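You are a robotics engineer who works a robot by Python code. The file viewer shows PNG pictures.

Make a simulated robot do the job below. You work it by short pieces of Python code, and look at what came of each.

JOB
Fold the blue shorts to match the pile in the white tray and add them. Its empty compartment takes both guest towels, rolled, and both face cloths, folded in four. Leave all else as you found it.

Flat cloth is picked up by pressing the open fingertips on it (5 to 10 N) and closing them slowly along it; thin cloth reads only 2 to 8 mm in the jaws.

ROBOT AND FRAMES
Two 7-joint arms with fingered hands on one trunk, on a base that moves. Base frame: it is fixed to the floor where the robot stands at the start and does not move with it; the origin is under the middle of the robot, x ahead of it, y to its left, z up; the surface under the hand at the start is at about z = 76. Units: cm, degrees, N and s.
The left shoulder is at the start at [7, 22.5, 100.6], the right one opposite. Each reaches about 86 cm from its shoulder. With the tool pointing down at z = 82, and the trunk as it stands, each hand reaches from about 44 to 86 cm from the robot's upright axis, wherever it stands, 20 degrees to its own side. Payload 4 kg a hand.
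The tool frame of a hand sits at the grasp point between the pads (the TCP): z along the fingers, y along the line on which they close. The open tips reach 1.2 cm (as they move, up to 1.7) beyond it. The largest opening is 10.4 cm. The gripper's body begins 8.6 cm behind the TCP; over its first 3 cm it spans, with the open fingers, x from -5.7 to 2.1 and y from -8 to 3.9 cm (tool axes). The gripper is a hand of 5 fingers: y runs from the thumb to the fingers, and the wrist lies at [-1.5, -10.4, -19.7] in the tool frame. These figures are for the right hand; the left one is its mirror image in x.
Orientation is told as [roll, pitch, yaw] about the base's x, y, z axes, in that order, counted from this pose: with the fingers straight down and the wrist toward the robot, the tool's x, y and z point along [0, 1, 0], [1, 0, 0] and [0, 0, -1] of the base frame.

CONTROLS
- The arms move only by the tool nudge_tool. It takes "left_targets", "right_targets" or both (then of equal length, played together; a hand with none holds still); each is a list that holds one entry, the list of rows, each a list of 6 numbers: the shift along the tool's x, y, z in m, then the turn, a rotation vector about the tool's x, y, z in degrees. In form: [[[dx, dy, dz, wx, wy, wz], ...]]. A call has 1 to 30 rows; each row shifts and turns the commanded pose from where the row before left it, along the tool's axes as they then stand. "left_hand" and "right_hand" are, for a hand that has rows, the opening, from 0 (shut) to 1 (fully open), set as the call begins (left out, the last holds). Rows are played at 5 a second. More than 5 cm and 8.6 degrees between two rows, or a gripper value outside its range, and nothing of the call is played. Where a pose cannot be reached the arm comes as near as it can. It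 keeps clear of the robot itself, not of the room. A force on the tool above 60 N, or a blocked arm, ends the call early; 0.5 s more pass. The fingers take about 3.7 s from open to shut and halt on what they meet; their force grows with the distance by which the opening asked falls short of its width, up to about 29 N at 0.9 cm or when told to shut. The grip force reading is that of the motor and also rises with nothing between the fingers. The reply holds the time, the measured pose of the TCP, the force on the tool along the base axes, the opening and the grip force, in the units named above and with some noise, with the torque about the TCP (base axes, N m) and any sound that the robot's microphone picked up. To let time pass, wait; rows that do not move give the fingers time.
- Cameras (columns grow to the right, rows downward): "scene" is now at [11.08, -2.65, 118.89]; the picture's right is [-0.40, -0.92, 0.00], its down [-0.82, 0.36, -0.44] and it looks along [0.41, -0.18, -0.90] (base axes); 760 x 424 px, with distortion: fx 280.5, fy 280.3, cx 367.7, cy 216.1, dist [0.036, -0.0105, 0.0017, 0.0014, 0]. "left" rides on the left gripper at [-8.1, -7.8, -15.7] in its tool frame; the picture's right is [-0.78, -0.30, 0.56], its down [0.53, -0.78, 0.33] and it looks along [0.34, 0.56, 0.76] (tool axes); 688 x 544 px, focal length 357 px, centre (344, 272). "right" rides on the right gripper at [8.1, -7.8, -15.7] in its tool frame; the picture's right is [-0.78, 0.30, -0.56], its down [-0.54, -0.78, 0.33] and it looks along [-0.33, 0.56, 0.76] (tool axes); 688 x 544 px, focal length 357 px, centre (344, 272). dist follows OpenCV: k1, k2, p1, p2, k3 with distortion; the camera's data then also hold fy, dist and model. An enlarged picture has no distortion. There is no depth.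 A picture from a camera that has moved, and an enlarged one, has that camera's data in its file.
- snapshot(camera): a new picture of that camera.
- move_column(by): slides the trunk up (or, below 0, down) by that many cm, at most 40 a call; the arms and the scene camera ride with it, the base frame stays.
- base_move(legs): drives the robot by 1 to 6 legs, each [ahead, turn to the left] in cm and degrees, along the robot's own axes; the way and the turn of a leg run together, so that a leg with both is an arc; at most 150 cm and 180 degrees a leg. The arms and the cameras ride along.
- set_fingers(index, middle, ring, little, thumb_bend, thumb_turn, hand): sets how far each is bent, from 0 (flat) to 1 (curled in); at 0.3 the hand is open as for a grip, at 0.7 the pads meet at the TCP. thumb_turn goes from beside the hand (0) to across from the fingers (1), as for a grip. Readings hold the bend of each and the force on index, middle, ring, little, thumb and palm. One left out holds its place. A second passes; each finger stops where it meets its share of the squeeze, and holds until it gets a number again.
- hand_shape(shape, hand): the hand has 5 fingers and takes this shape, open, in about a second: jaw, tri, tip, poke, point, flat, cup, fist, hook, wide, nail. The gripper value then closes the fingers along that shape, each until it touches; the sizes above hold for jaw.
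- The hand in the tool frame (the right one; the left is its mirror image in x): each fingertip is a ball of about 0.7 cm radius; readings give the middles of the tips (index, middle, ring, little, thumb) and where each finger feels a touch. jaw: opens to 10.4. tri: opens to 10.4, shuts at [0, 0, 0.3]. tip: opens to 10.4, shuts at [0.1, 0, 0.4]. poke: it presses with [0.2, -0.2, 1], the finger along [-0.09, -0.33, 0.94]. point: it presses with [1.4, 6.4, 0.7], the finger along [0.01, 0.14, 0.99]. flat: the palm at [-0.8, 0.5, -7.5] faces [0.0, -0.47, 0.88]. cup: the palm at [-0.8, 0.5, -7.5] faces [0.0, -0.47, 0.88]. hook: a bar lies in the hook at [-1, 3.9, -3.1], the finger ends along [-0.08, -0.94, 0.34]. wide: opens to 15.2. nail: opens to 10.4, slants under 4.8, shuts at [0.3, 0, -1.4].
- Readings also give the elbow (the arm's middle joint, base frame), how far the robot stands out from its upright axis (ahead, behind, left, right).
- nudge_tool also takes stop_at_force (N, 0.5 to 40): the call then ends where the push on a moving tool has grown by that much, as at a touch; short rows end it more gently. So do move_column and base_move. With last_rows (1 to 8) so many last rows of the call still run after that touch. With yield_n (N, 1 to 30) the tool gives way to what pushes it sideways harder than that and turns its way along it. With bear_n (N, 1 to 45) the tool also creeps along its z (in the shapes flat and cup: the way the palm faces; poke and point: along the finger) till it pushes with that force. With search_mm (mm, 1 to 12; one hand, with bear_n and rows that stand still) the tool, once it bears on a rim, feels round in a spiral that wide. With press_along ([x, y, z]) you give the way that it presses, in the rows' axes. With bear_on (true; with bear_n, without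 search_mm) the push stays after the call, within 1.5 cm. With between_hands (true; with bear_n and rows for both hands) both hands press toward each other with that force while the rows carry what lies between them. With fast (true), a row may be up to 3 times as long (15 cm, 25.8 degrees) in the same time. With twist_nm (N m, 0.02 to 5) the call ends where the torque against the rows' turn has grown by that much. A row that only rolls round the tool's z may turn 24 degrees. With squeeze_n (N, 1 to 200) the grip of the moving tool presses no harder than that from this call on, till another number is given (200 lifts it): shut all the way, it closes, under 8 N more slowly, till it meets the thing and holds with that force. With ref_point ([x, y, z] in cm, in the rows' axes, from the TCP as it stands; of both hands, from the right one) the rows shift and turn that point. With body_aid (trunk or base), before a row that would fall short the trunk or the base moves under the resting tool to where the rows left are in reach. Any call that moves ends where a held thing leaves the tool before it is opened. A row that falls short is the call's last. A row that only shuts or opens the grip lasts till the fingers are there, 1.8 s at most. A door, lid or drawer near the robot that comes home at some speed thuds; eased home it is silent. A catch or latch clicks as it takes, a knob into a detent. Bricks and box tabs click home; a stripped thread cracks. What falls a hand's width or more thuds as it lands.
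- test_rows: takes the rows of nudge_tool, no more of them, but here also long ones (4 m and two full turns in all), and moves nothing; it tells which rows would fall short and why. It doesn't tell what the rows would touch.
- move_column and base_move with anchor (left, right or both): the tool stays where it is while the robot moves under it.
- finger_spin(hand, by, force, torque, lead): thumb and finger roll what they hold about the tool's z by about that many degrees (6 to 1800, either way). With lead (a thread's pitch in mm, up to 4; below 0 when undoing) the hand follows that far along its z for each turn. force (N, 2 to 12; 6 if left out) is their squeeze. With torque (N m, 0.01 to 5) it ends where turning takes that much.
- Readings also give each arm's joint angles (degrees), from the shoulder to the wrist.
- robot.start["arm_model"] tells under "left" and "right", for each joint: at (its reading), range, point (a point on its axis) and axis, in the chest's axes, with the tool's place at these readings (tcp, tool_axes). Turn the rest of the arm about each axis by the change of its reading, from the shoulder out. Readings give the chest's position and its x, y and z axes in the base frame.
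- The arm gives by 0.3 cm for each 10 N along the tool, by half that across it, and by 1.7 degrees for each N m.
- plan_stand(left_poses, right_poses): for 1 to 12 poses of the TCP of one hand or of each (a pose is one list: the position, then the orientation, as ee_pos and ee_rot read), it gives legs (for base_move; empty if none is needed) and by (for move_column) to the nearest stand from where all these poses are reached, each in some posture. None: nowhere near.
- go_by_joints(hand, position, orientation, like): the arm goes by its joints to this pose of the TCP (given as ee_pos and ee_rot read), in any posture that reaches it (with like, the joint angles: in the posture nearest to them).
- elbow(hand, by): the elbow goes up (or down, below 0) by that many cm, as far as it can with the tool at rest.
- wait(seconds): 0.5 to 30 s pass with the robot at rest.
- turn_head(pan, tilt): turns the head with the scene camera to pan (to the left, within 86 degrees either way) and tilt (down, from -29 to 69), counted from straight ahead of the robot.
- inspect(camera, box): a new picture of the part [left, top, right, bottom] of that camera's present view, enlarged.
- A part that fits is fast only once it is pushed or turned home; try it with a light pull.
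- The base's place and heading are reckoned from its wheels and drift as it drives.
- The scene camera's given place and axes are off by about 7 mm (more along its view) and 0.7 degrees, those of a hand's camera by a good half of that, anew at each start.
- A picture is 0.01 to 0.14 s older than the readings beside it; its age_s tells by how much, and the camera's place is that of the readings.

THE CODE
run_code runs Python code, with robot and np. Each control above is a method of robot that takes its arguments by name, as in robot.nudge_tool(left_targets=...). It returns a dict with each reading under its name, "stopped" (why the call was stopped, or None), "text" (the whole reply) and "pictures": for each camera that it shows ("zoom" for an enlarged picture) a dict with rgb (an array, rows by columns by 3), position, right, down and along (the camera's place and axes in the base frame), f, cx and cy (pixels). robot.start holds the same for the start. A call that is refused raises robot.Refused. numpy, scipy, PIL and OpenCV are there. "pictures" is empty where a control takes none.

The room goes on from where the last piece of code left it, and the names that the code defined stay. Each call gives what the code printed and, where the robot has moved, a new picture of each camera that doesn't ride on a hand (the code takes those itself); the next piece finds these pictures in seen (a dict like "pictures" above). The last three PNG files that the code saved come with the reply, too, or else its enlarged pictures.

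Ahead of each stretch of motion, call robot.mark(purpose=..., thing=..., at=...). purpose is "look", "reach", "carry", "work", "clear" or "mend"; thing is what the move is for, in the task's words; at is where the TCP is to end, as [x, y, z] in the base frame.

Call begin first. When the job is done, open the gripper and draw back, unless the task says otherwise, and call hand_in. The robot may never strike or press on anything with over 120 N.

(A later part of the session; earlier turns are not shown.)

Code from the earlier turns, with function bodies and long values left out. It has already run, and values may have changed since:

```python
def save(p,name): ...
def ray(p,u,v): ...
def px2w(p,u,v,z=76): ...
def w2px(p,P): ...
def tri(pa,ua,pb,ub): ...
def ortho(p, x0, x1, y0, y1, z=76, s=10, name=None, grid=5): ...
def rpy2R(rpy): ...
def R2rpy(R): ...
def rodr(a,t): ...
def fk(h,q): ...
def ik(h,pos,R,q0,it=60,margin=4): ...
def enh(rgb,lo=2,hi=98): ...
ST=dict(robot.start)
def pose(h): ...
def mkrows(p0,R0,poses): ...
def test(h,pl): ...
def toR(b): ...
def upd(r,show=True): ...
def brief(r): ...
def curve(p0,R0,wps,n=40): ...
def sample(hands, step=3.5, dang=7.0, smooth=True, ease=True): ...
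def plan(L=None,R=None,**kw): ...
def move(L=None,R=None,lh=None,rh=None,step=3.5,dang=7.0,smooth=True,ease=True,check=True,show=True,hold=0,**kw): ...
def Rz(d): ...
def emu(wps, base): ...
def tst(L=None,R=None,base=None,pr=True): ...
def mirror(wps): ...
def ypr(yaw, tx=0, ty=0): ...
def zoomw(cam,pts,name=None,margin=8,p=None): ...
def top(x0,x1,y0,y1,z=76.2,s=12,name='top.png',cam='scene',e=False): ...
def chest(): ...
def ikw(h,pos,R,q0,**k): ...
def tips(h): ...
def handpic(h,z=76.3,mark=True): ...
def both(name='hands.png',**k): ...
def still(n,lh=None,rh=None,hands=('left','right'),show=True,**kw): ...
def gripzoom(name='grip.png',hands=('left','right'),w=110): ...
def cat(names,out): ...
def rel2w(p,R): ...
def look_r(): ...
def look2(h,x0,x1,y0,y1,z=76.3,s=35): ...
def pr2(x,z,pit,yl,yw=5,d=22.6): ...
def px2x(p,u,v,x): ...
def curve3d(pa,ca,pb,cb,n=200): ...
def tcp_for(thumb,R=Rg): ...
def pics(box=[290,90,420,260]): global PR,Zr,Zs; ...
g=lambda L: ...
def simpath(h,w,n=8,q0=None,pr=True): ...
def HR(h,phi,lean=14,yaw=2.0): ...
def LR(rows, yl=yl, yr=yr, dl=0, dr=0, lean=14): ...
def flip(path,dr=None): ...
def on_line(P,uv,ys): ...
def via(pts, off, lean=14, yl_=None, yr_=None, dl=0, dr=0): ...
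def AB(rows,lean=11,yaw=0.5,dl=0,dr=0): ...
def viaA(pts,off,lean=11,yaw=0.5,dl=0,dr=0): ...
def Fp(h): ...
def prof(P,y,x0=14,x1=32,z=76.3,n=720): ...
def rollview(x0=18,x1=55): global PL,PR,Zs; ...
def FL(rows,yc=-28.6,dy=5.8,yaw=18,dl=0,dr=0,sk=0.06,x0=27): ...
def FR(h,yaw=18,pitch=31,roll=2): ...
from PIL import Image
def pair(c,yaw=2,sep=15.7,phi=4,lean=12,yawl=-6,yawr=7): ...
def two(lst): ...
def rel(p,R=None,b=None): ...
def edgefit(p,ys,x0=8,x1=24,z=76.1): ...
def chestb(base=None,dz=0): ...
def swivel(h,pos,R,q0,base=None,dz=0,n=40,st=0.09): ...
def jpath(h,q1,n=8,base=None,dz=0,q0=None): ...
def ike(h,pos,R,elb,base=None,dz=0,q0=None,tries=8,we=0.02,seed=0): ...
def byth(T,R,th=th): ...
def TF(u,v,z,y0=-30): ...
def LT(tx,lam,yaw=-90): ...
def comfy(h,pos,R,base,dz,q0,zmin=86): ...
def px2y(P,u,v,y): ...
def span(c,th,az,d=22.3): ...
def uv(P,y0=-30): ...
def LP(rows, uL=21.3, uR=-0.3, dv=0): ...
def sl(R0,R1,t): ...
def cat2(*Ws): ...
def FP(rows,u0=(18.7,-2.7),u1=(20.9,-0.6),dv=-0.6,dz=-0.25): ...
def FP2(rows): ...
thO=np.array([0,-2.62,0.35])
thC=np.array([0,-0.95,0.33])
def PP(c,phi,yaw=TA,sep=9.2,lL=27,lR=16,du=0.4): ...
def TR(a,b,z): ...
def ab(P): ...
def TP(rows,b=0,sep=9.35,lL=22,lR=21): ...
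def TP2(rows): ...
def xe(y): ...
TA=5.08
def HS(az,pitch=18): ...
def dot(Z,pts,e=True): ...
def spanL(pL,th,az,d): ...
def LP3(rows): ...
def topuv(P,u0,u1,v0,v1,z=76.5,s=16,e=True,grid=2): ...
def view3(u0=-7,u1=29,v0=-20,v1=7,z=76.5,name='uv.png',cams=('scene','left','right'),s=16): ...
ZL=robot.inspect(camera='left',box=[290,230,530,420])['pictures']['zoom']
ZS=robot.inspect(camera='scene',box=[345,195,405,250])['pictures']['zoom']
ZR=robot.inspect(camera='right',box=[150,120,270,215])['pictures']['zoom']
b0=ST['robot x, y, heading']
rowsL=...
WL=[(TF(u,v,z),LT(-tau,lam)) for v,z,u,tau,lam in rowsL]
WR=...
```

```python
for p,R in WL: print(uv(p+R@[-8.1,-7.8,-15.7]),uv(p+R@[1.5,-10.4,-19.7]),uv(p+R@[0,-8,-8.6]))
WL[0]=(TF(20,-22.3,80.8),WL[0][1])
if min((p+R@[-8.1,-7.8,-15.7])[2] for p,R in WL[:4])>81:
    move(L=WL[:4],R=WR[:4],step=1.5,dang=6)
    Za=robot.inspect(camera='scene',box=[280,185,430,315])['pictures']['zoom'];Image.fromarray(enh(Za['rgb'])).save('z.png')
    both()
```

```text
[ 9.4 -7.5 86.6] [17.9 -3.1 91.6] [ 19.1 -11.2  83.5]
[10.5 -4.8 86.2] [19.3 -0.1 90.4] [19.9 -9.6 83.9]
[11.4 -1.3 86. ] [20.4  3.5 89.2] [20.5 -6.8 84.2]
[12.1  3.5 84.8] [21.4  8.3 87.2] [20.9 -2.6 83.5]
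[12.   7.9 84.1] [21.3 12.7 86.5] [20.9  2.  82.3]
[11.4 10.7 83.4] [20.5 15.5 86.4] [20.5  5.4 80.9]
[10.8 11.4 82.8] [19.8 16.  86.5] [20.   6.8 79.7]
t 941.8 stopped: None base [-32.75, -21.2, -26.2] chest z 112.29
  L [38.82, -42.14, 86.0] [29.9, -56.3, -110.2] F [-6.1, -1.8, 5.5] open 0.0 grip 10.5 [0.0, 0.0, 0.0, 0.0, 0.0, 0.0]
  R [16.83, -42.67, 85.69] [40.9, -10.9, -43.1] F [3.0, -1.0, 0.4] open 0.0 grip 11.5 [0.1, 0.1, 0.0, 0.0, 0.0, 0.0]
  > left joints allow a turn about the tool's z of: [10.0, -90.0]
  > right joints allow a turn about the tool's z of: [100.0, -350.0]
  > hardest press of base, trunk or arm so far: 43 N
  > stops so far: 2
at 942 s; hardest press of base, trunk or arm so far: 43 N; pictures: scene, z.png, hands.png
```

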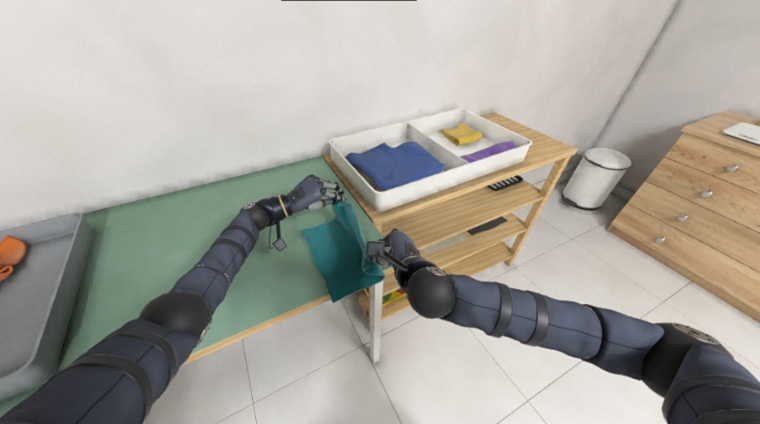

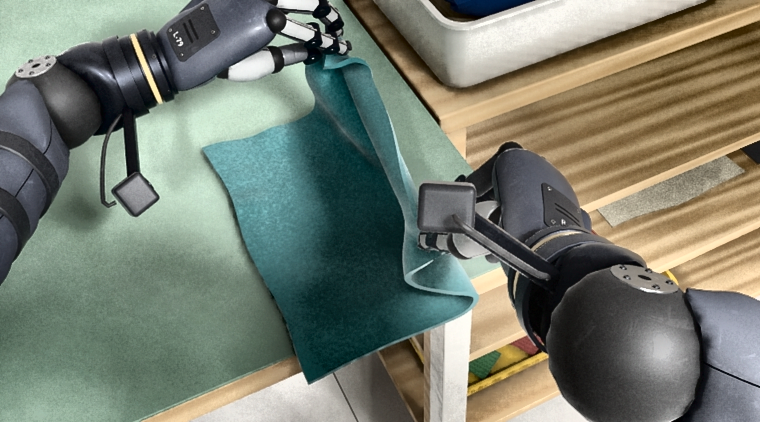

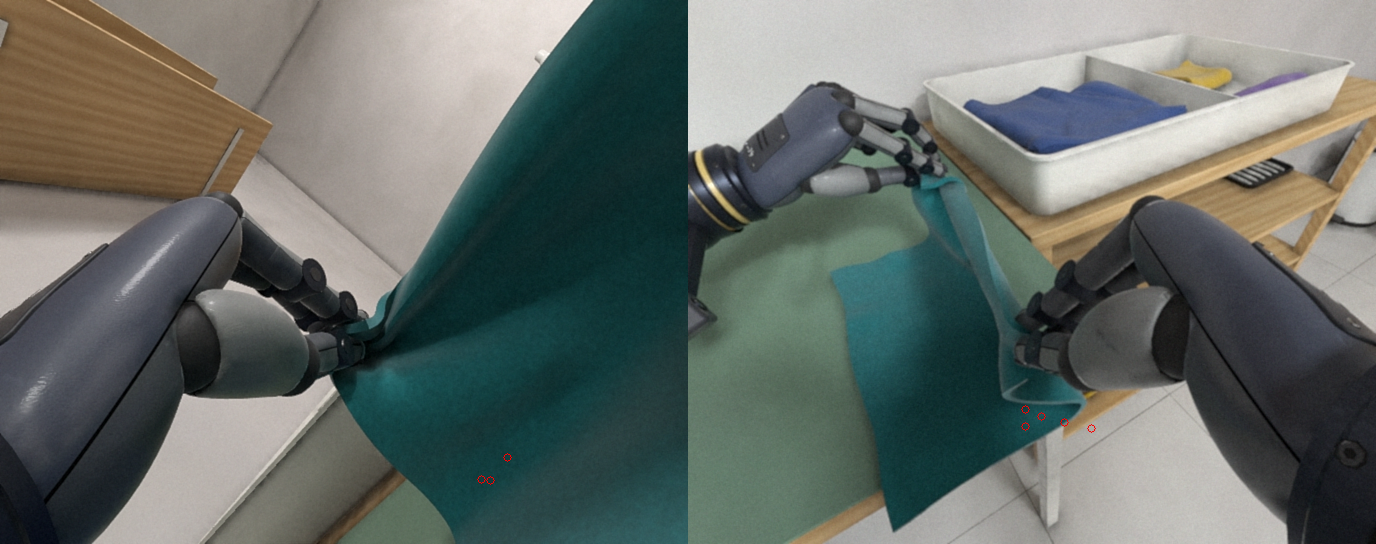

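```python
PL=robot.snapshot(camera='left')['pictures']['left'];PR=robot.snapshot(camera='right')['pictures']['right']
for a,b in zip([(309,384),(475,299),(408,283),(437,256)],[(206,531),(397,403),(316,400),(338,380)]):
    r=tri(Za,a,PR,b);print(uv(r[0]),r[1].round(1))
print('near flat',[uv(px2w(PR,*q,76.4))[:2].tolist() for q in [(206,531),(300,463),(370,422),(397,403)]])
print('far flat',[uv(px2w(PR,*q,76.4))[:2].tolist() for q in [(143,271),(190,258),(225,247),(241,236)]])
c=curve3d(PL,[(335,376),(352,412),(385,455),(420,490),(448,525),(455,543)],PR,[(225,185),(226,200),(235,218),(241,234),(232,244),(200,255)])
for p in c: print(uv(p[:3]),p[3].round(1))
print('tool axes in uv\n',(Rz(-TA)@pose('right')[1]).round(2),'\n',(Rz(-TA)@LT(10,50,-22)).round(2))
Zb=robot.inspect(camera='right',box=[260,300,440,442])['pictures']['zoom'];Image.fromarray(enh(Zb['rgb'])).save('z2.png')
Zc=robot.inspect(camera='scene',box=[340,235,410,295])['pictures']['zoom'];Image.fromarray(enh(Zc['rgb'])).save('z.png')
```

```text
[-3.2 -2.2 76.2] 0.2
[ -3.4 -15.4  78.2] 0.4
[ -1.9 -10.6  81.1] 0.0
[ -5.1 -10.8  87.7] 0.4
near flat [[-3.4, -2.3], [-2.8, -8.5], [-2.9, -13.9], [-2.7, -16.3]]
far flat [[22.9, -2.3], [22.4, -7.1], [22.2, -10.9], [23.3, -13.1]]
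[ 21.1 -12.4  84.7] 1.0
[ 22.4 -12.8  83.3] 0.0
[ 22.8 -12.7  80.7] 0.0
[ 23.  -13.   78.4] 0.0
[ 23.1 -12.7  76.5] 0.0
[ 23.  -12.1  76.1] 0.0
tool axes in uv
 [[ 0.48  0.65  0.58]
 [ 0.6  -0.73  0.33]
 [ 0.64  0.19 -0.74]] 
 [[ 0.12  0.65  0.75]
 [ 0.91 -0.37  0.17]
 [ 0.39  0.67 -0.63]]
at 942 s; hardest press of base, trunk or arm so far: 43 N; pictures: z2.png, z.png
```

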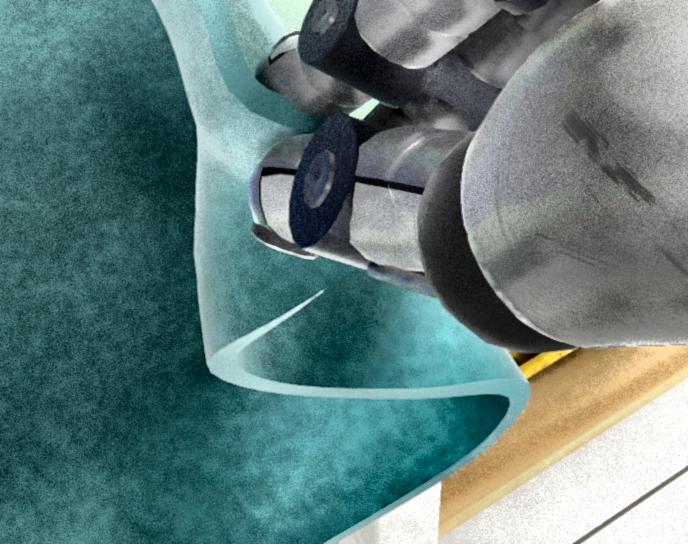

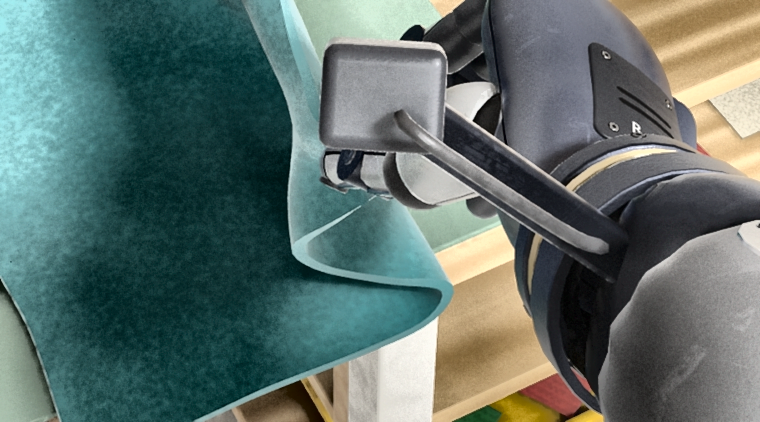

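```python
rowsL=[(-12.8,83.2,20.1,58,16),(-9.6,80.9,20.2,51,15),(-6.6,78.9,20.3,43,15)]
WL=[(TF(u,v,z),LT(-tau,lam)) for v,z,u,tau,lam in rowsL]
WR=[(TF(u,v,z),sl(LT(28,33,-70),LT(10,50,-22),t)) for v,z,u,t in [(-9,85.0,-1.8,.62),(-5.8,82.4,-1.8,.85),(-4.1,79.5,-1.8,1)]]
print([np.linalg.norm(a[0]-b[0]).round(1) for a,b in zip(WL,WR)])
move(L=WL,R=WR,step=1.3,dang=6)
view3(v0=-20,v1=4,z=77,cams=('scene','right'))
Za=robot.inspect(camera='scene',box=[280,185,430,315])['pictures']['zoom'];Image.fromarray(enh(Za['rgb'])).save('z.png')
both()
```

```text
[np.float64(22.3), np.float64(22.4), np.float64(22.2)]
t 944.3 stopped: None base [-32.75, -21.2, -26.2] chest z 112.23
  L [38.26, -34.76, 79.02] [20.1, -41.2, -98.7] F [-7.2, -3.1, 3.2] open 0.0 grip 11.6 [0.0, 0.1, 0.0, 0.0, 0.0, 0.1]
  R [16.09, -34.37, 79.45] [31.6, -41.9, -25.0] F [4.4, 1.0, 1.0] open 0.0 grip 11.3 [0.0, 0.0, 0.0, 0.0, 0.1, 0.0]
  > left joints allow a turn about the tool's z of: [50.0, -80.0]
  > right joints allow a turn about the tool's z of: [100.0, -160.0]
  > hardest press of base, trunk or arm so far: 43 N
  > stops so far: 2
at 944 s; hardest press of base, trunk or arm so far: 43 N; pictures: scene, uv.png, z.png, hands.png
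```

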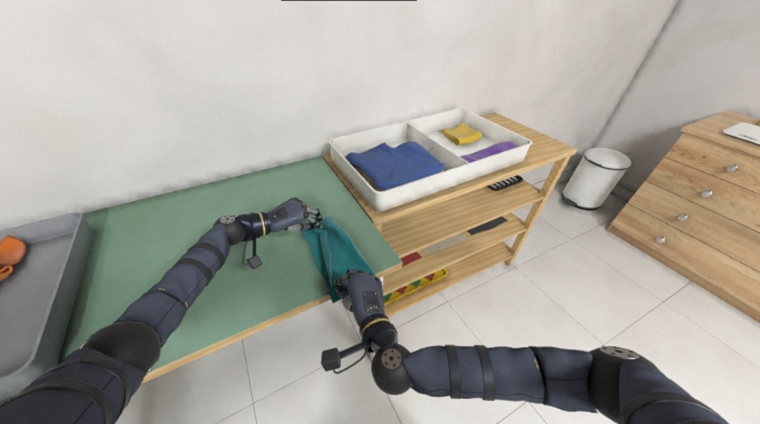

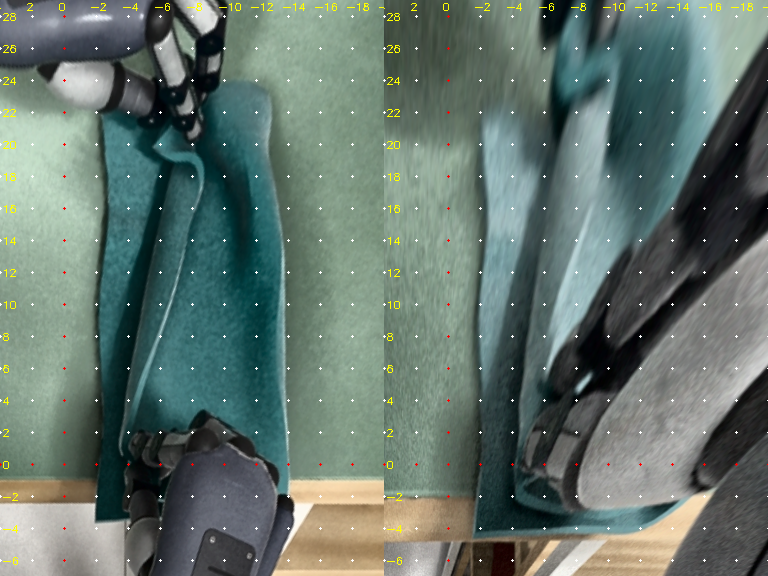

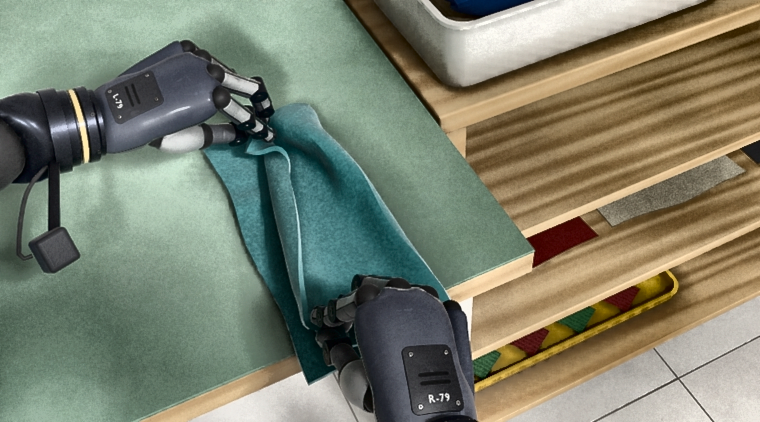

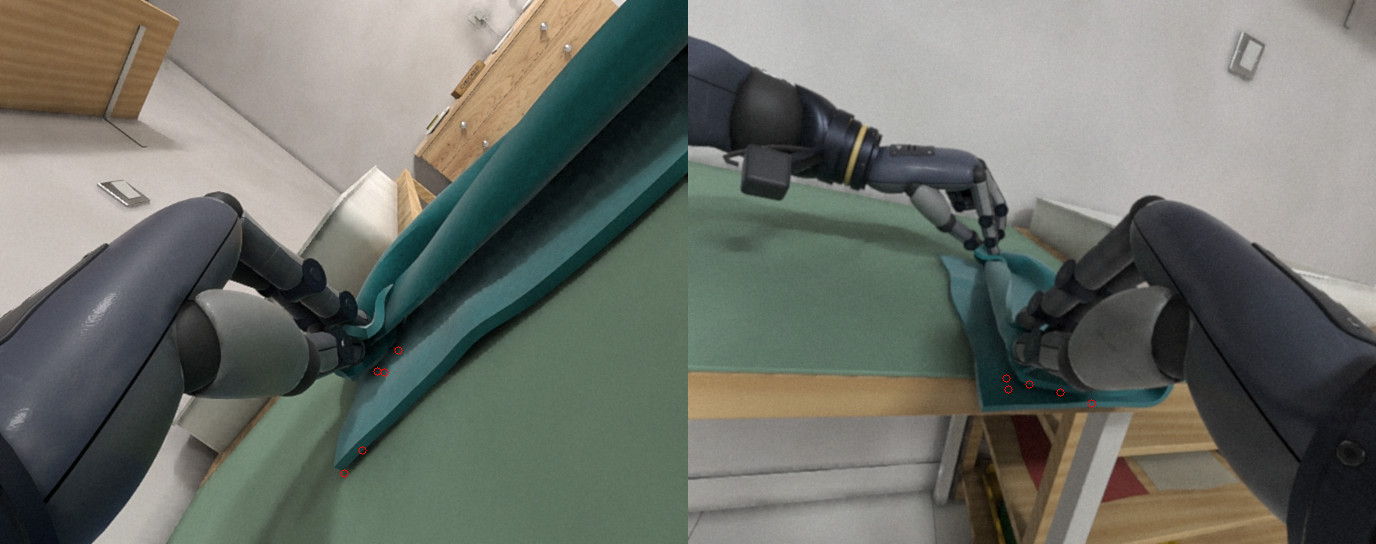

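```python
robot.mark(purpose='clear',thing='teal face cloth (let go after the first fold)',at=TF(19,4,83).round(1).tolist())
RLe=LT(-43,15);RRe=LT(10,50,-22)
move(L=[(TF(20.3,-6.7,78.9),RLe)],R=[(TF(-1.9,-4.1,78.9),RRe)],lh=0.2,rh=0.2,step=0.25,hold=3)
move(L=[(TF(20.4,-3.8,79.2),RLe),(TF(20.2,0,80.3),LT(-40,15)),(TF(19,3.5,83),LT(-32,14))],R=[(TF(-3.8,-3.2,79.0),RRe),(TF(-6.2,-2.6,79.6),RRe),(TF(-8.5,-3.5,81),sl(RRe,HR('right',59,14,TA),0.3))],step=1.4)
view3(v0=-20,v1=4,z=77,cams=('scene','right'))
Za=robot.inspect(camera='scene',box=[280,195,410,315])['pictures']['zoom'];Image.fromarray(enh(Za['rgb'])).save('z.png')
both()
```

```text
t 946.0 stopped: None base [-32.76, -21.2, -26.2] chest z 112.23
  L [38.35, -34.85, 78.9] [20.3, -40.9, -98.7] F [-2.8, 0.3, 3.9] open 2.3 grip 0.0 [0.0, 0.0, 0.1, 0.0, 0.1, 0.0]
  R [15.85, -34.14, 78.87] [31.6, -41.9, -24.5] F [1.6, 0.9, 1.2] open 2.26 grip 0.0 [0.1, 0.0, 0.0, 0.0, 0.1, 0.0]
  > left joints allow a turn about the tool's z of: [50.0, -80.0]
  > right joints allow a turn about the tool's z of: [100.0, -160.0]
  > hardest press of base, trunk or arm so far: 43 N
  > stops so far: 2
t 948.4 stopped: None base [-32.76, -21.2, -26.2] chest z 112.24
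  L [36.05, -24.86, 82.94] [16.0, -30.9, -93.1] F [-1.6, -1.6, 1.8] open 2.26 grip 0.0 [0.0, 0.0, 0.0, 0.1, 0.0, 0.1]
  R [9.28, -34.21, 80.93] [28.5, -47.7, -17.3] F [0.0, 1.9, -0.1] open 2.26 grip 0.1 [0.1, 0.1, 0.0, 0.1, 0.1, 0.0]
  > left joints allow a turn about the tool's z of: [120.0, -30.0]
  > right joints allow a turn about the tool's z of: [120.0, -160.0]
  > hardest press of base, trunk or arm so far: 43 N
  > stops so far: 2
at 948 s; hardest press of base, trunk or arm so far: 43 N; pictures: scene, uv.png, z.png, hands.png
```

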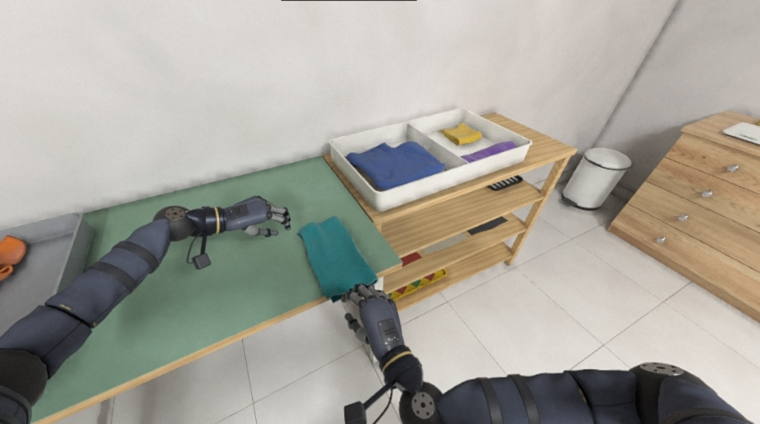

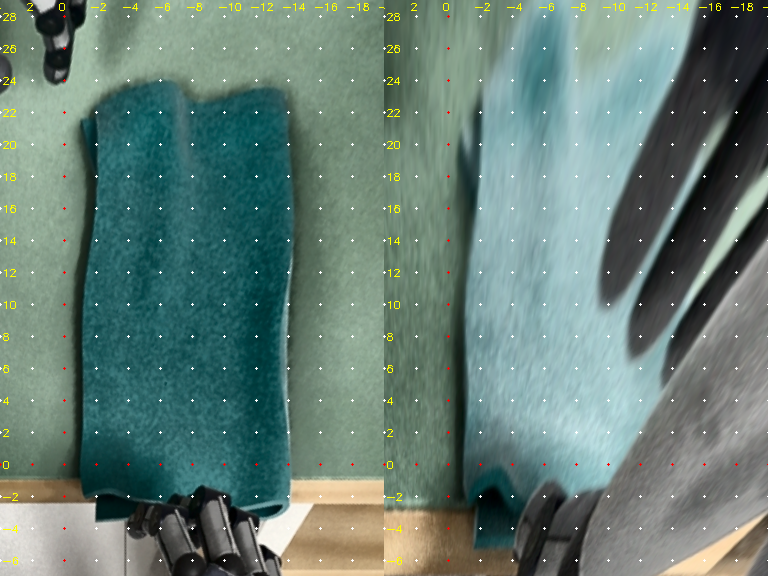

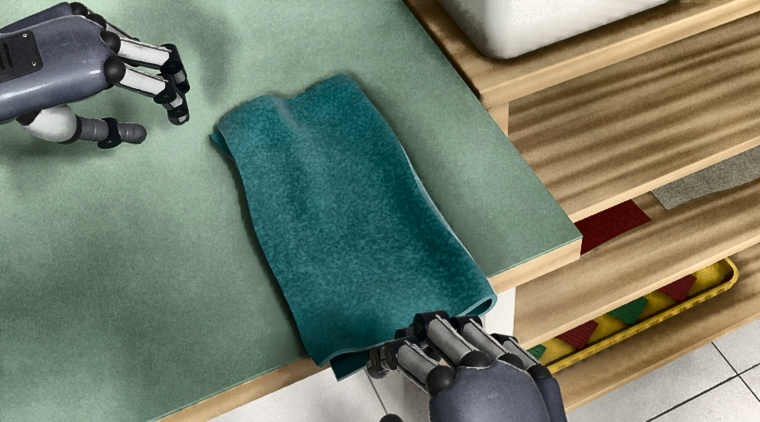

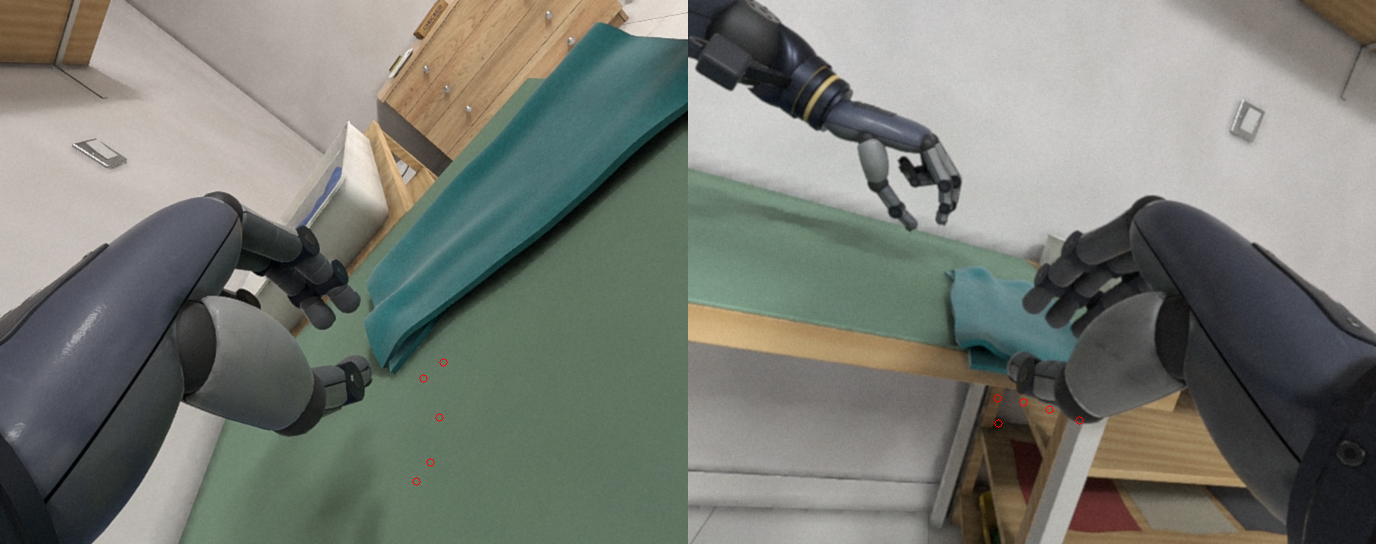

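```python
ZL=robot.inspect(camera='left',box=[335,250,515,392])['pictures']['zoom'];Image.fromarray(enh(ZL['rgb'])).save('l.png')
ZR=robot.inspect(camera='right',box=[235,255,395,382])['pictures']['zoom'];Image.fromarray(enh(ZR['rgb'])).save('z2.png')
ZS=robot.inspect(camera='scene',box=[288,208,358,252])['pictures']['zoom'];Image.fromarray(enh(ZS['rgb'])).save('z.png')
print(uv(ZL['position']),uv(ZR['position']))
```

```text
[ 8.9 18.4 90. ] [-25.6   3.2  87. ]
at 948 s; hardest press of base, trunk or arm so far: 43 N; pictures: l.png, z2.png, z.png
```

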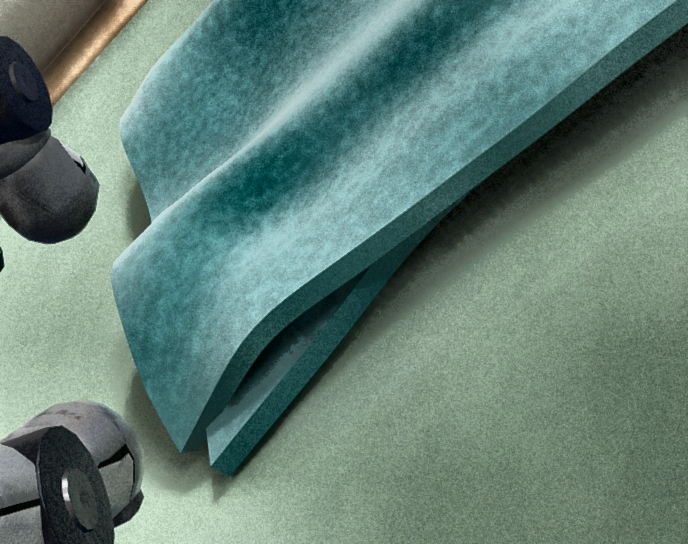

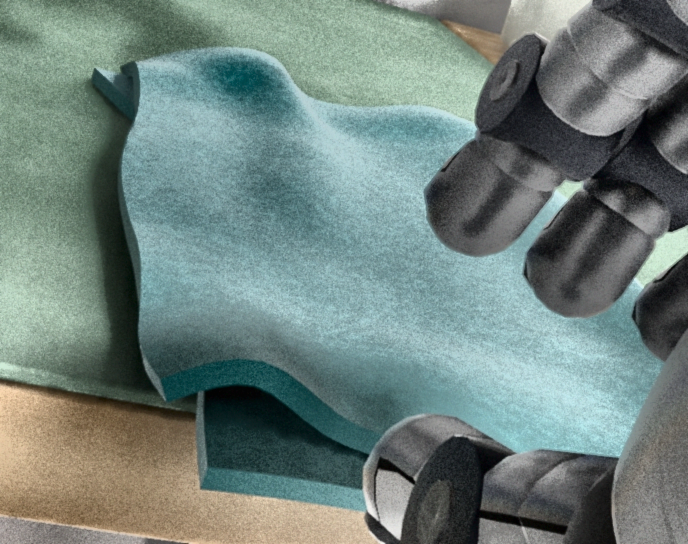

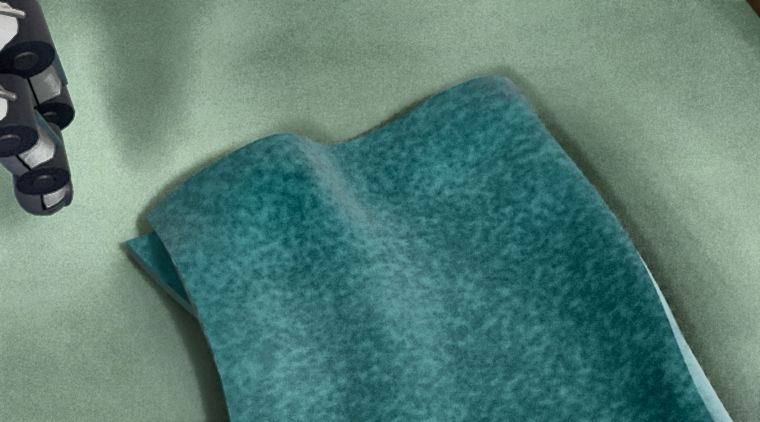

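```python
RLu=HR('left',62,29,TA);RRu=HR('right',59,14,TA);vL,vR=-3.4,-12.4
WL=[(TF(14,3,86.5),HR('left',12,0,-65)),(TF(3,0.5,85.5),HR('left',14,14,-20)),(TF(-5.2,-2.5,81),HR('left',36,24,0)),byth(TF(-5.8,vL,74.9),RLu,thO)]
R0_=pose('right')[1]
WR=[(TF(-9,-6.5,80.8),sl(R0_,RRu,0.3)),(TF(-8.8,-10,79.8),sl(R0_,RRu,0.6)),(TF(-7,-12,78.4),sl(R0_,RRu,0.9)),byth(TF(-5.8,vR,74.9),RRu,thO)]
simpath('left',WL);simpath('right',WR);tst(L=WL,R=WR)
print([uv(p) for p,R in WL],[uv(p) for p,R in WR])
```

```text
[ 53.   58.6 -55.6  98.7  77.4 -45.5  -7.1] 0.0 elbow [  9.3  13.7 101.9]
[ 35.7  50.9 -50.9 128.9  17.5 -72.3  74.2] 0.0 elbow [ 6.6 12.  95.1]
[ 15.5  32.7 -66.4 126.9 -47.1 -83.2  96.6] 0.0 elbow [-1.9  6.9 84.7]
[ 14.   28.7 -75.7 103.5 -82.5 -83.1 115.7] 0.0 elbow [-3.5  5.4 83.4]
[  47.7   35.3 -103.6  115.3  -60.4  -58.7  124.2] 0.01 elbow [-26. -69.  93.]
[  49.8   39.8 -105.   110.9  -70.2  -53.2  133.6] 0.02 elbow [-27.3 -70.8  94.7]
[  51.6   39.2 -106.1  102.9  -79.8  -50.2  143.2] 0.01 elbow [-26.5 -70.8  95.2]
[  52.5   36.  -106.2   96.3  -83.1  -49.3  148. ] 0.01 elbow [-24.9 -69.9  94.9]
every row is in reach
[array([14. ,  3. , 86.5]), array([ 3. ,  0.5, 85.5]), array([-5.2, -2.5, 81. ]), array([-4.8, -3.2, 77.4])] [array([-9. , -6.5, 80.8]), array([ -8.8, -10. ,  79.8]), array([ -7. , -12. ,  78.4]), array([ -4.7, -12.5,  77.3])]
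at 948 s; hardest press of base, trunk or arm so far: 43 N; pictures: scene
```

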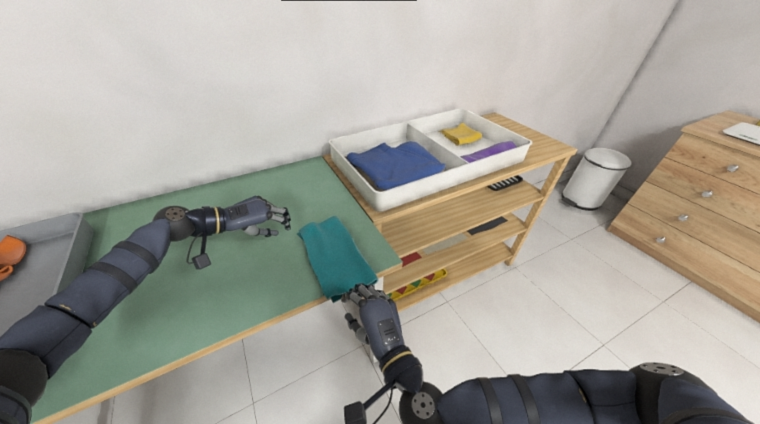

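```python
robot.mark(purpose='reach',thing='teal face cloth (near end, for the second fold)',at=TF(-0.5,-3.4,77.9).round(1).tolist())
move(L=WL,R=WR,lh=0.36,rh=0.36,step=3.0,dang=7.5)
print(ST['left_joint angles'],ST['right_joint angles'])
print([uv(t).tolist() for t in tips('left')],[uv(t).tolist() for t in tips('right')])
both()
view3(u0=-10,u1=26,v0=-20,v1=4,z=76.7,cams=('scene',))
```

```text
t 952.7 stopped: None base [-32.76, -21.2, -26.2] chest z 112.31
  L [12.86, -33.68, 77.32] [-29.2, -61.9, 5.1] F [-2.4, -2.6, 2.4] open 3.74 grip 0.1 [0.0, 0.0, 0.1, 0.0, 0.0, 0.0]
  R [13.82, -42.88, 77.4] [13.9, -58.9, 5.1] F [-0.3, 0.6, 1.3] open 3.74 grip 0.1 [0.1, 0.1, 0.0, 0.1, 0.0, 0.1]
  > left joints allow a turn about the tool's z of: [290.0, -120.0]
  > right joints allow a turn about the tool's z of: [190.0, -140.0]
  > hardest press of base, trunk or arm so far: 43 N
  > stops so far: 2
[14.3, 28.8, -76.2, 103.4, -82.3, -83.4, 116.0] [51.8, 36.2, -105.1, 96.5, -83.3, -48.6, 147.6]
[[-3.8, -4.3, 79.7], [-3.0, -2.7, 79.2], [-8.5, 1.7, 78.5], [-8.5, 2.9, 78.4], [-5.9, -3.4, 74.9]] [[-3.2, -11.8, 79.4], [-2.8, -13.5, 79.3], [-2.9, -15.2, 79.2], [-3.5, -16.9, 79.8], [-6.0, -12.4, 74.9]]
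at 953 s; hardest press of base, trunk or arm so far: 43 N; pictures: scene, hands.png, uv.png
```

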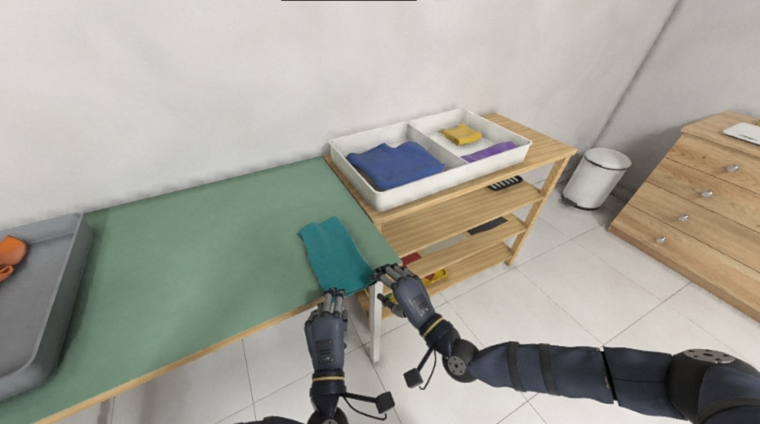

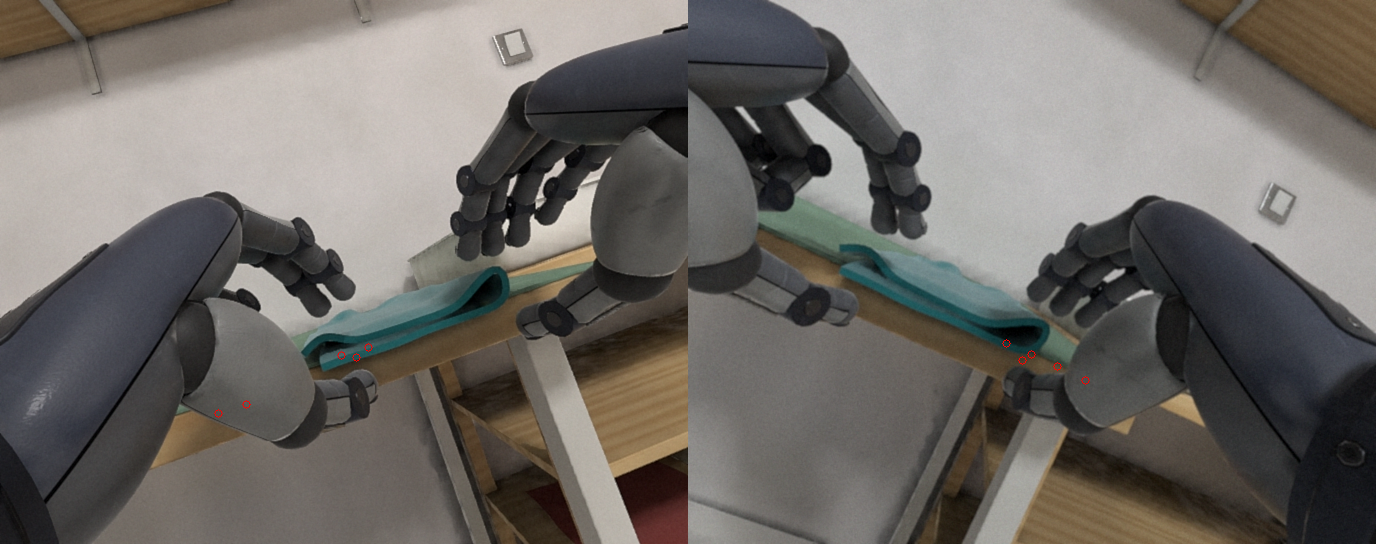

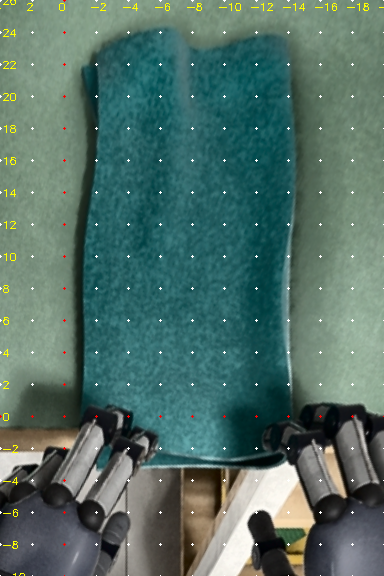

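```python
PL=robot.snapshot(camera='left')['pictures']['left'];PR=robot.snapshot(camera='right')['pictures']['right']
for n,a,b in [('bottom corner',(323,367),(155,274)),('top corner',(304,353),(154,248)),('fold',(506,282),(360,333)),('L thumb',(363,384),(153,305)),('R thumb',(533,322),(333,378)),('L index',(343,288),(226,225)),('R index',(467,247),(352,292))]:
    r=tri(PL,a,PR,b);print(n,uv(r[0]),r[1].round(1))
```

```text
bottom corner [-0.5 -1.4 75.6] 0.1
top corner [ 0.2 -0.4 76.9] 0.0
fold [ -1.9 -14.1  77.5] 0.5
L thumb [-5.  -3.3 74.9] 0.2
R thumb [ -5.3 -12.9  75.2] 0.4
L index [-2.1 -4.1 80.1] 0.0
R index [ -2.2 -12.4  80. ] 0.3
at 953 s; hardest press of base, trunk or arm so far: 43 N; pictures: none, as the robot has not moved
```

```python
vR=-12.2
move(L=[byth(TF(-3.3,vL,74.65),RLu,thO),byth(TF(-1.55,vL,74.7),RLu,thO)],R=[byth(TF(-3.3,vR,74.65),RRu,thO),byth(TF(-1.55,vR,74.7),RRu,thO)],step=1.2)
both('h0.png')
def thm(t): return thO+(thC-thO)*t
move(L=[byth(TF(-1.5,vL,75.9),RLu,thm(.35)),byth(TF(-1.1,vL,76.85),RLu,thm(.7)),byth(TF(-0.5,vL,77.1),RLu,thC)],R=[byth(TF(-1.5,vR,75.9),RRu,thm(.35)),byth(TF(-1.2,vR,76.85),RRu,thm(.7)),byth(TF(-0.8,vR,77.1),RRu,thC)],lh=0,rh=0,step=0.3,ease=False,hold=3,squeeze_n=12)
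print([uv(t).tolist() for t in tips('left')],[uv(t).tolist() for t in tips('right')])
both();gripzoom()
```

```text
t 954.2 stopped: None base [-32.76, -21.2, -26.2] chest z 112.31
  L [17.28, -33.22, 77.14] [-29.1, -61.9, 5.1] F [-3.5, -4.8, 0.3] open 3.74 grip 0.0 [0.0, 0.1, 0.0, 0.0, 0.0, 0.1]
  R [18.08, -42.29, 77.06] [13.9, -58.9, 5.1] F [-1.3, 0.4, 1.7] open 3.74 grip 0.0 [0.0, 0.0, 0.1, 0.0, 0.0, 0.1]
  > left joints allow a turn about the tool's z of: [300.0, -120.0]
  > right joints allow a turn about the tool's z of: [180.0, -140.0]
  > hardest press of base, trunk or arm so far: 43 N
  > stops so far: 2
t 956.4 stopped: None base [-32.76, -21.2, -26.2] chest z 112.31
  L [17.42, -33.3, 78.08] [-29.6, -62.4, 6.0] F [-1.2, -1.7, 4.9] open 0.0 grip 11.9 [0.1, 0.0, 0.0, 0.0, 0.1, 0.0]
  R [17.96, -42.29, 78.14] [13.9, -58.9, 5.0] F [0.0, 3.0, 0.8] open 0.0 grip 10.7 [0.0, 0.0, 0.0, 0.0, 0.0, 0.0]
  > left joints allow a turn about the tool's z of: [300.0, -130.0]
  > right joints allow a turn about the tool's z of: [180.0, -140.0]
  > hardest press of base, trunk or arm so far: 43 N
  > stops so far: 2
[[-0.1, -4.3, 78.5], [0.7, -2.8, 78.2], [-4.0, 1.7, 79.2], [-4.1, 3.0, 79.2], [-0.5, -3.5, 76.8]] [[-0.0, -11.6, 78.4], [0.3, -13.3, 78.0], [-0.0, -14.9, 77.7], [-0.6, -16.6, 78.4], [-0.8, -12.0, 76.8]]
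at 957 s; hardest press of base, trunk or arm so far: 43 N; pictures: scene, h0.png, hands.png, grip.png
```

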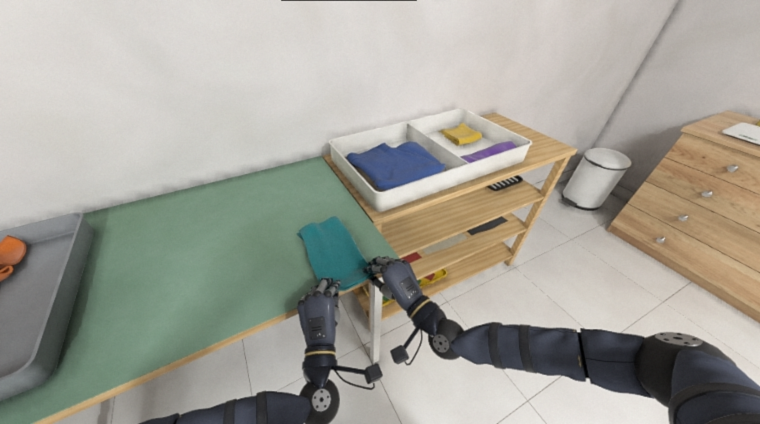

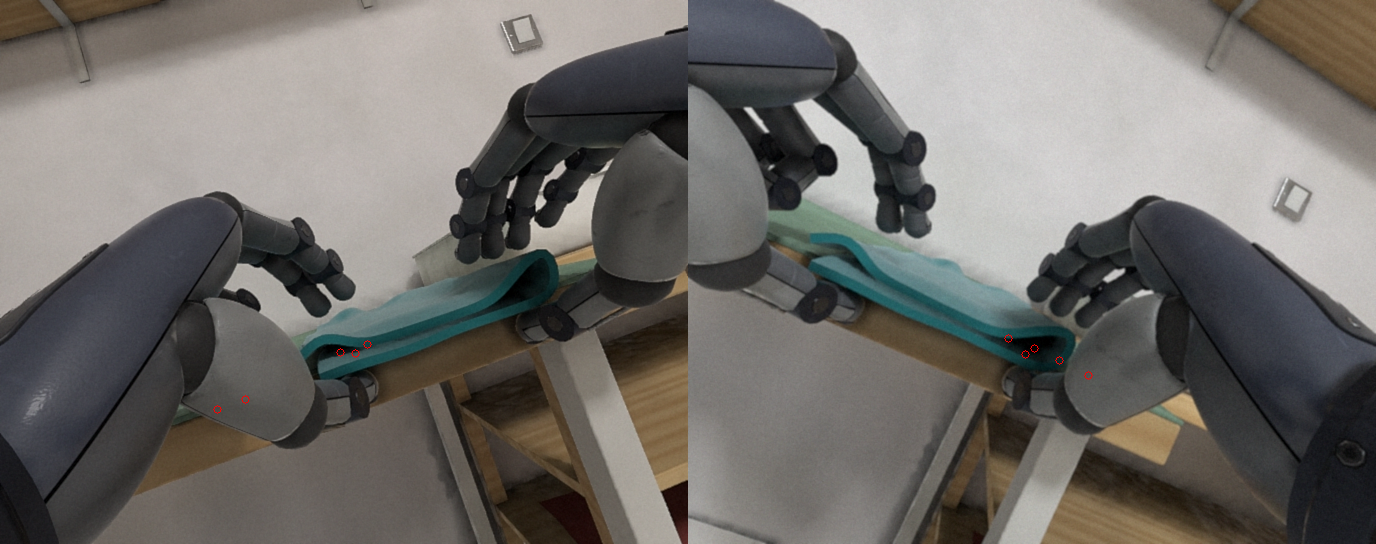

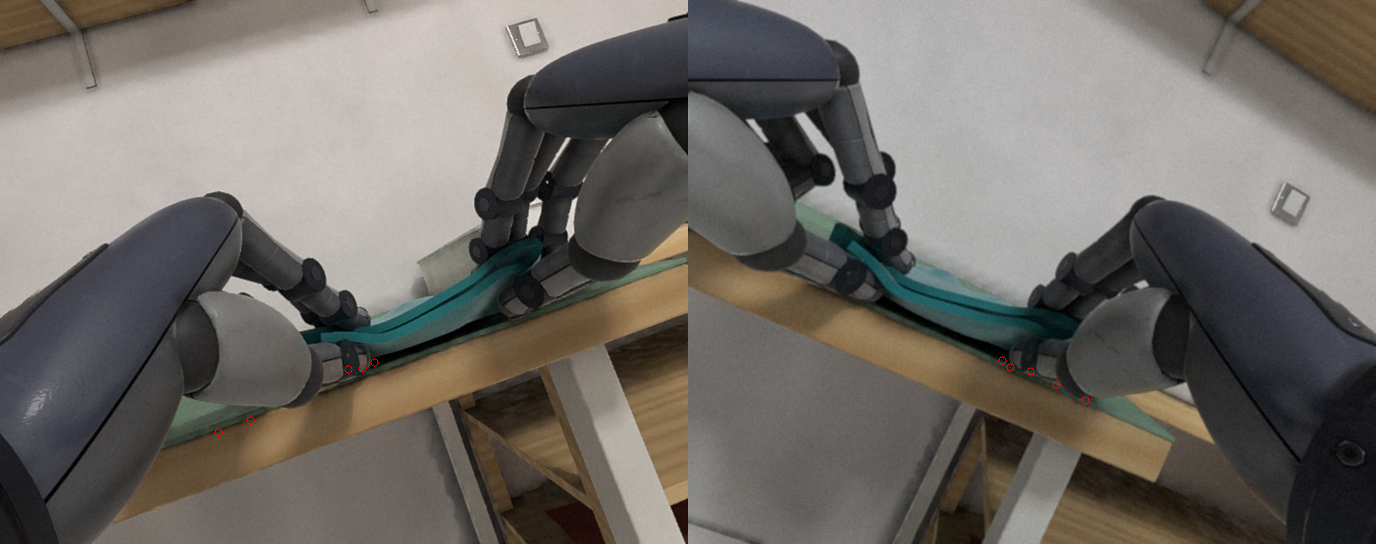

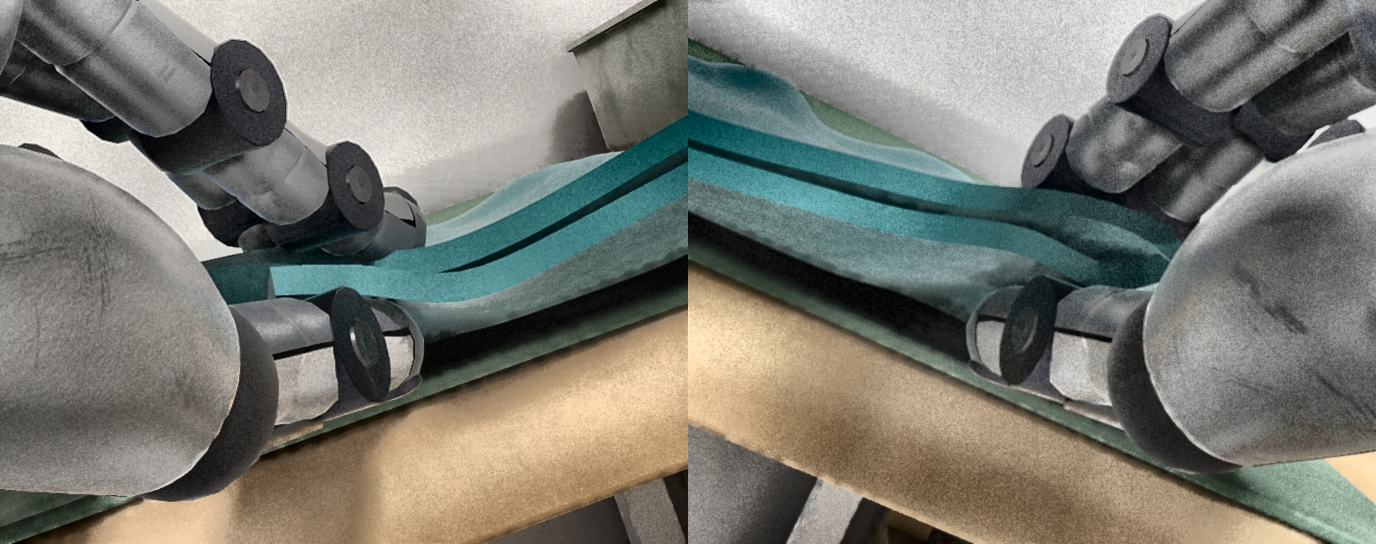

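```python
robot.mark(purpose='carry',thing='teal face cloth (to the tray)',at=TR(32,5.2,82).round(1).tolist())
W=two([PP(TF(u,-7.8,z),ph,yaw=TA,sep=9.15,lL=lL,lR=43-lL) for u,z,ph,lL in [(0.5,80.5,56,28.5),(3,85.5,42,27),(7,90.5,25,25),(11,94,11,23)]])
simpath('left',W['L']);simpath('right',W['R']);tst(**W)
move(**W,step=2.2,dang=6)
upd(robot.move_column(by=18.5))
print(ST['left_joint angles'],ST['right_joint angles'],ST['stands out'])
both()
Za=zoomw('scene',[TF(2,2,86),TF(2,-18,86),TF(22,2,114),TF(22,-18,114)]);Image.fromarray(enh(Za['rgb'])).save('z.png')
```

```text
[ 17.9  32.8 -70.  109.5 -71.  -77.8 112. ] 0.01 elbow [-1.   6.5 85.2]
[ 22.7  34.6 -61.  122.2 -45.1 -79.   97.9] 0.0 elbow [ 1.5  6.4 86.7]
[ 33.2  34.2 -47.9 125.3 -11.1 -86.5  85.8] 0.0 elbow [ 5.8  4.3 89.5]
[ 43.4  32.  -38.  117.   12.7 -93.   78.1] 0.0 elbow [ 9.2  1.6 92.6]
[  58.2   32.3 -102.1   94.8  -70.8  -39.5  143.2] 0.02 elbow [-21.8 -69.4  96.7]
[  76.    31.3 -107.3  100.4  -32.2  -30.5  125.8] 0.0 elbow [-18.1 -70.7 104.7]
[ 102.9   18.8 -124.8   91.7    6.8  -16.2  123.7] 0.0 elbow [-12.6 -66.3 118.3]
[ 116.2    0.6 -143.    71.8    4.4   10.6  155.7] 0.01 elbow [ -9.  -56.9 125.5]
every row is in reach
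t 959.6 stopped: None base [-32.76, -21.2, -26.2] chest z 112.24
  L [28.51, -32.32, 94.02] [-22.6, -12.6, 4.9] F [-2.0, -1.0, 3.9] open 0.0 grip 5.4 [0.2, 0.1, 0.0, 0.1, 0.0, 0.0]
  R [29.65, -41.25, 94.02] [20.0, -9.9, 5.2] F [-0.2, 0.9, -1.8] open 0.0 grip 11.5 [0.0, 0.1, 0.0, 0.0, 0.0, 0.1]
  > left joints allow a turn about the tool's z of: [250.0, -30.0]
  > right joints allow a turn about the tool's z of: [0.0, -60.0]
  > hardest press of base, trunk or arm so far: 43 N
  > stops so far: 2
t 962.6 stopped: None base [-32.76, -21.2, -26.2] chest z 130.72
  L [28.63, -32.33, 112.4] [-22.6, -12.6, 4.9] F [-1.0, -0.2, 2.4] open 0.0 grip 5.2 [0.1, 0.0, 0.1, 0.0, 0.1, 0.0]
  R [29.75, -41.27, 112.39] [20.0, -9.9, 5.2] F [-1.0, 0.1, -0.4] open 0.0 grip 11.9 [0.0, 0.1, 0.0, 0.0, 0.1, 0.0]
  > hardest press of base, trunk or arm so far: 43 N
  > stops so far: 2
[44.0, 32.2, -38.6, 116.8, 12.9, -93.2, 78.2] [117.5, -0.9, -145.7, 72.3, 19.9, 10.5, 142.5] [71.0, 27.0, 47.0, 31.0]
at 964 s; hardest press of base, trunk or arm so far: 43 N; pictures: scene, hands.png, z.png
```

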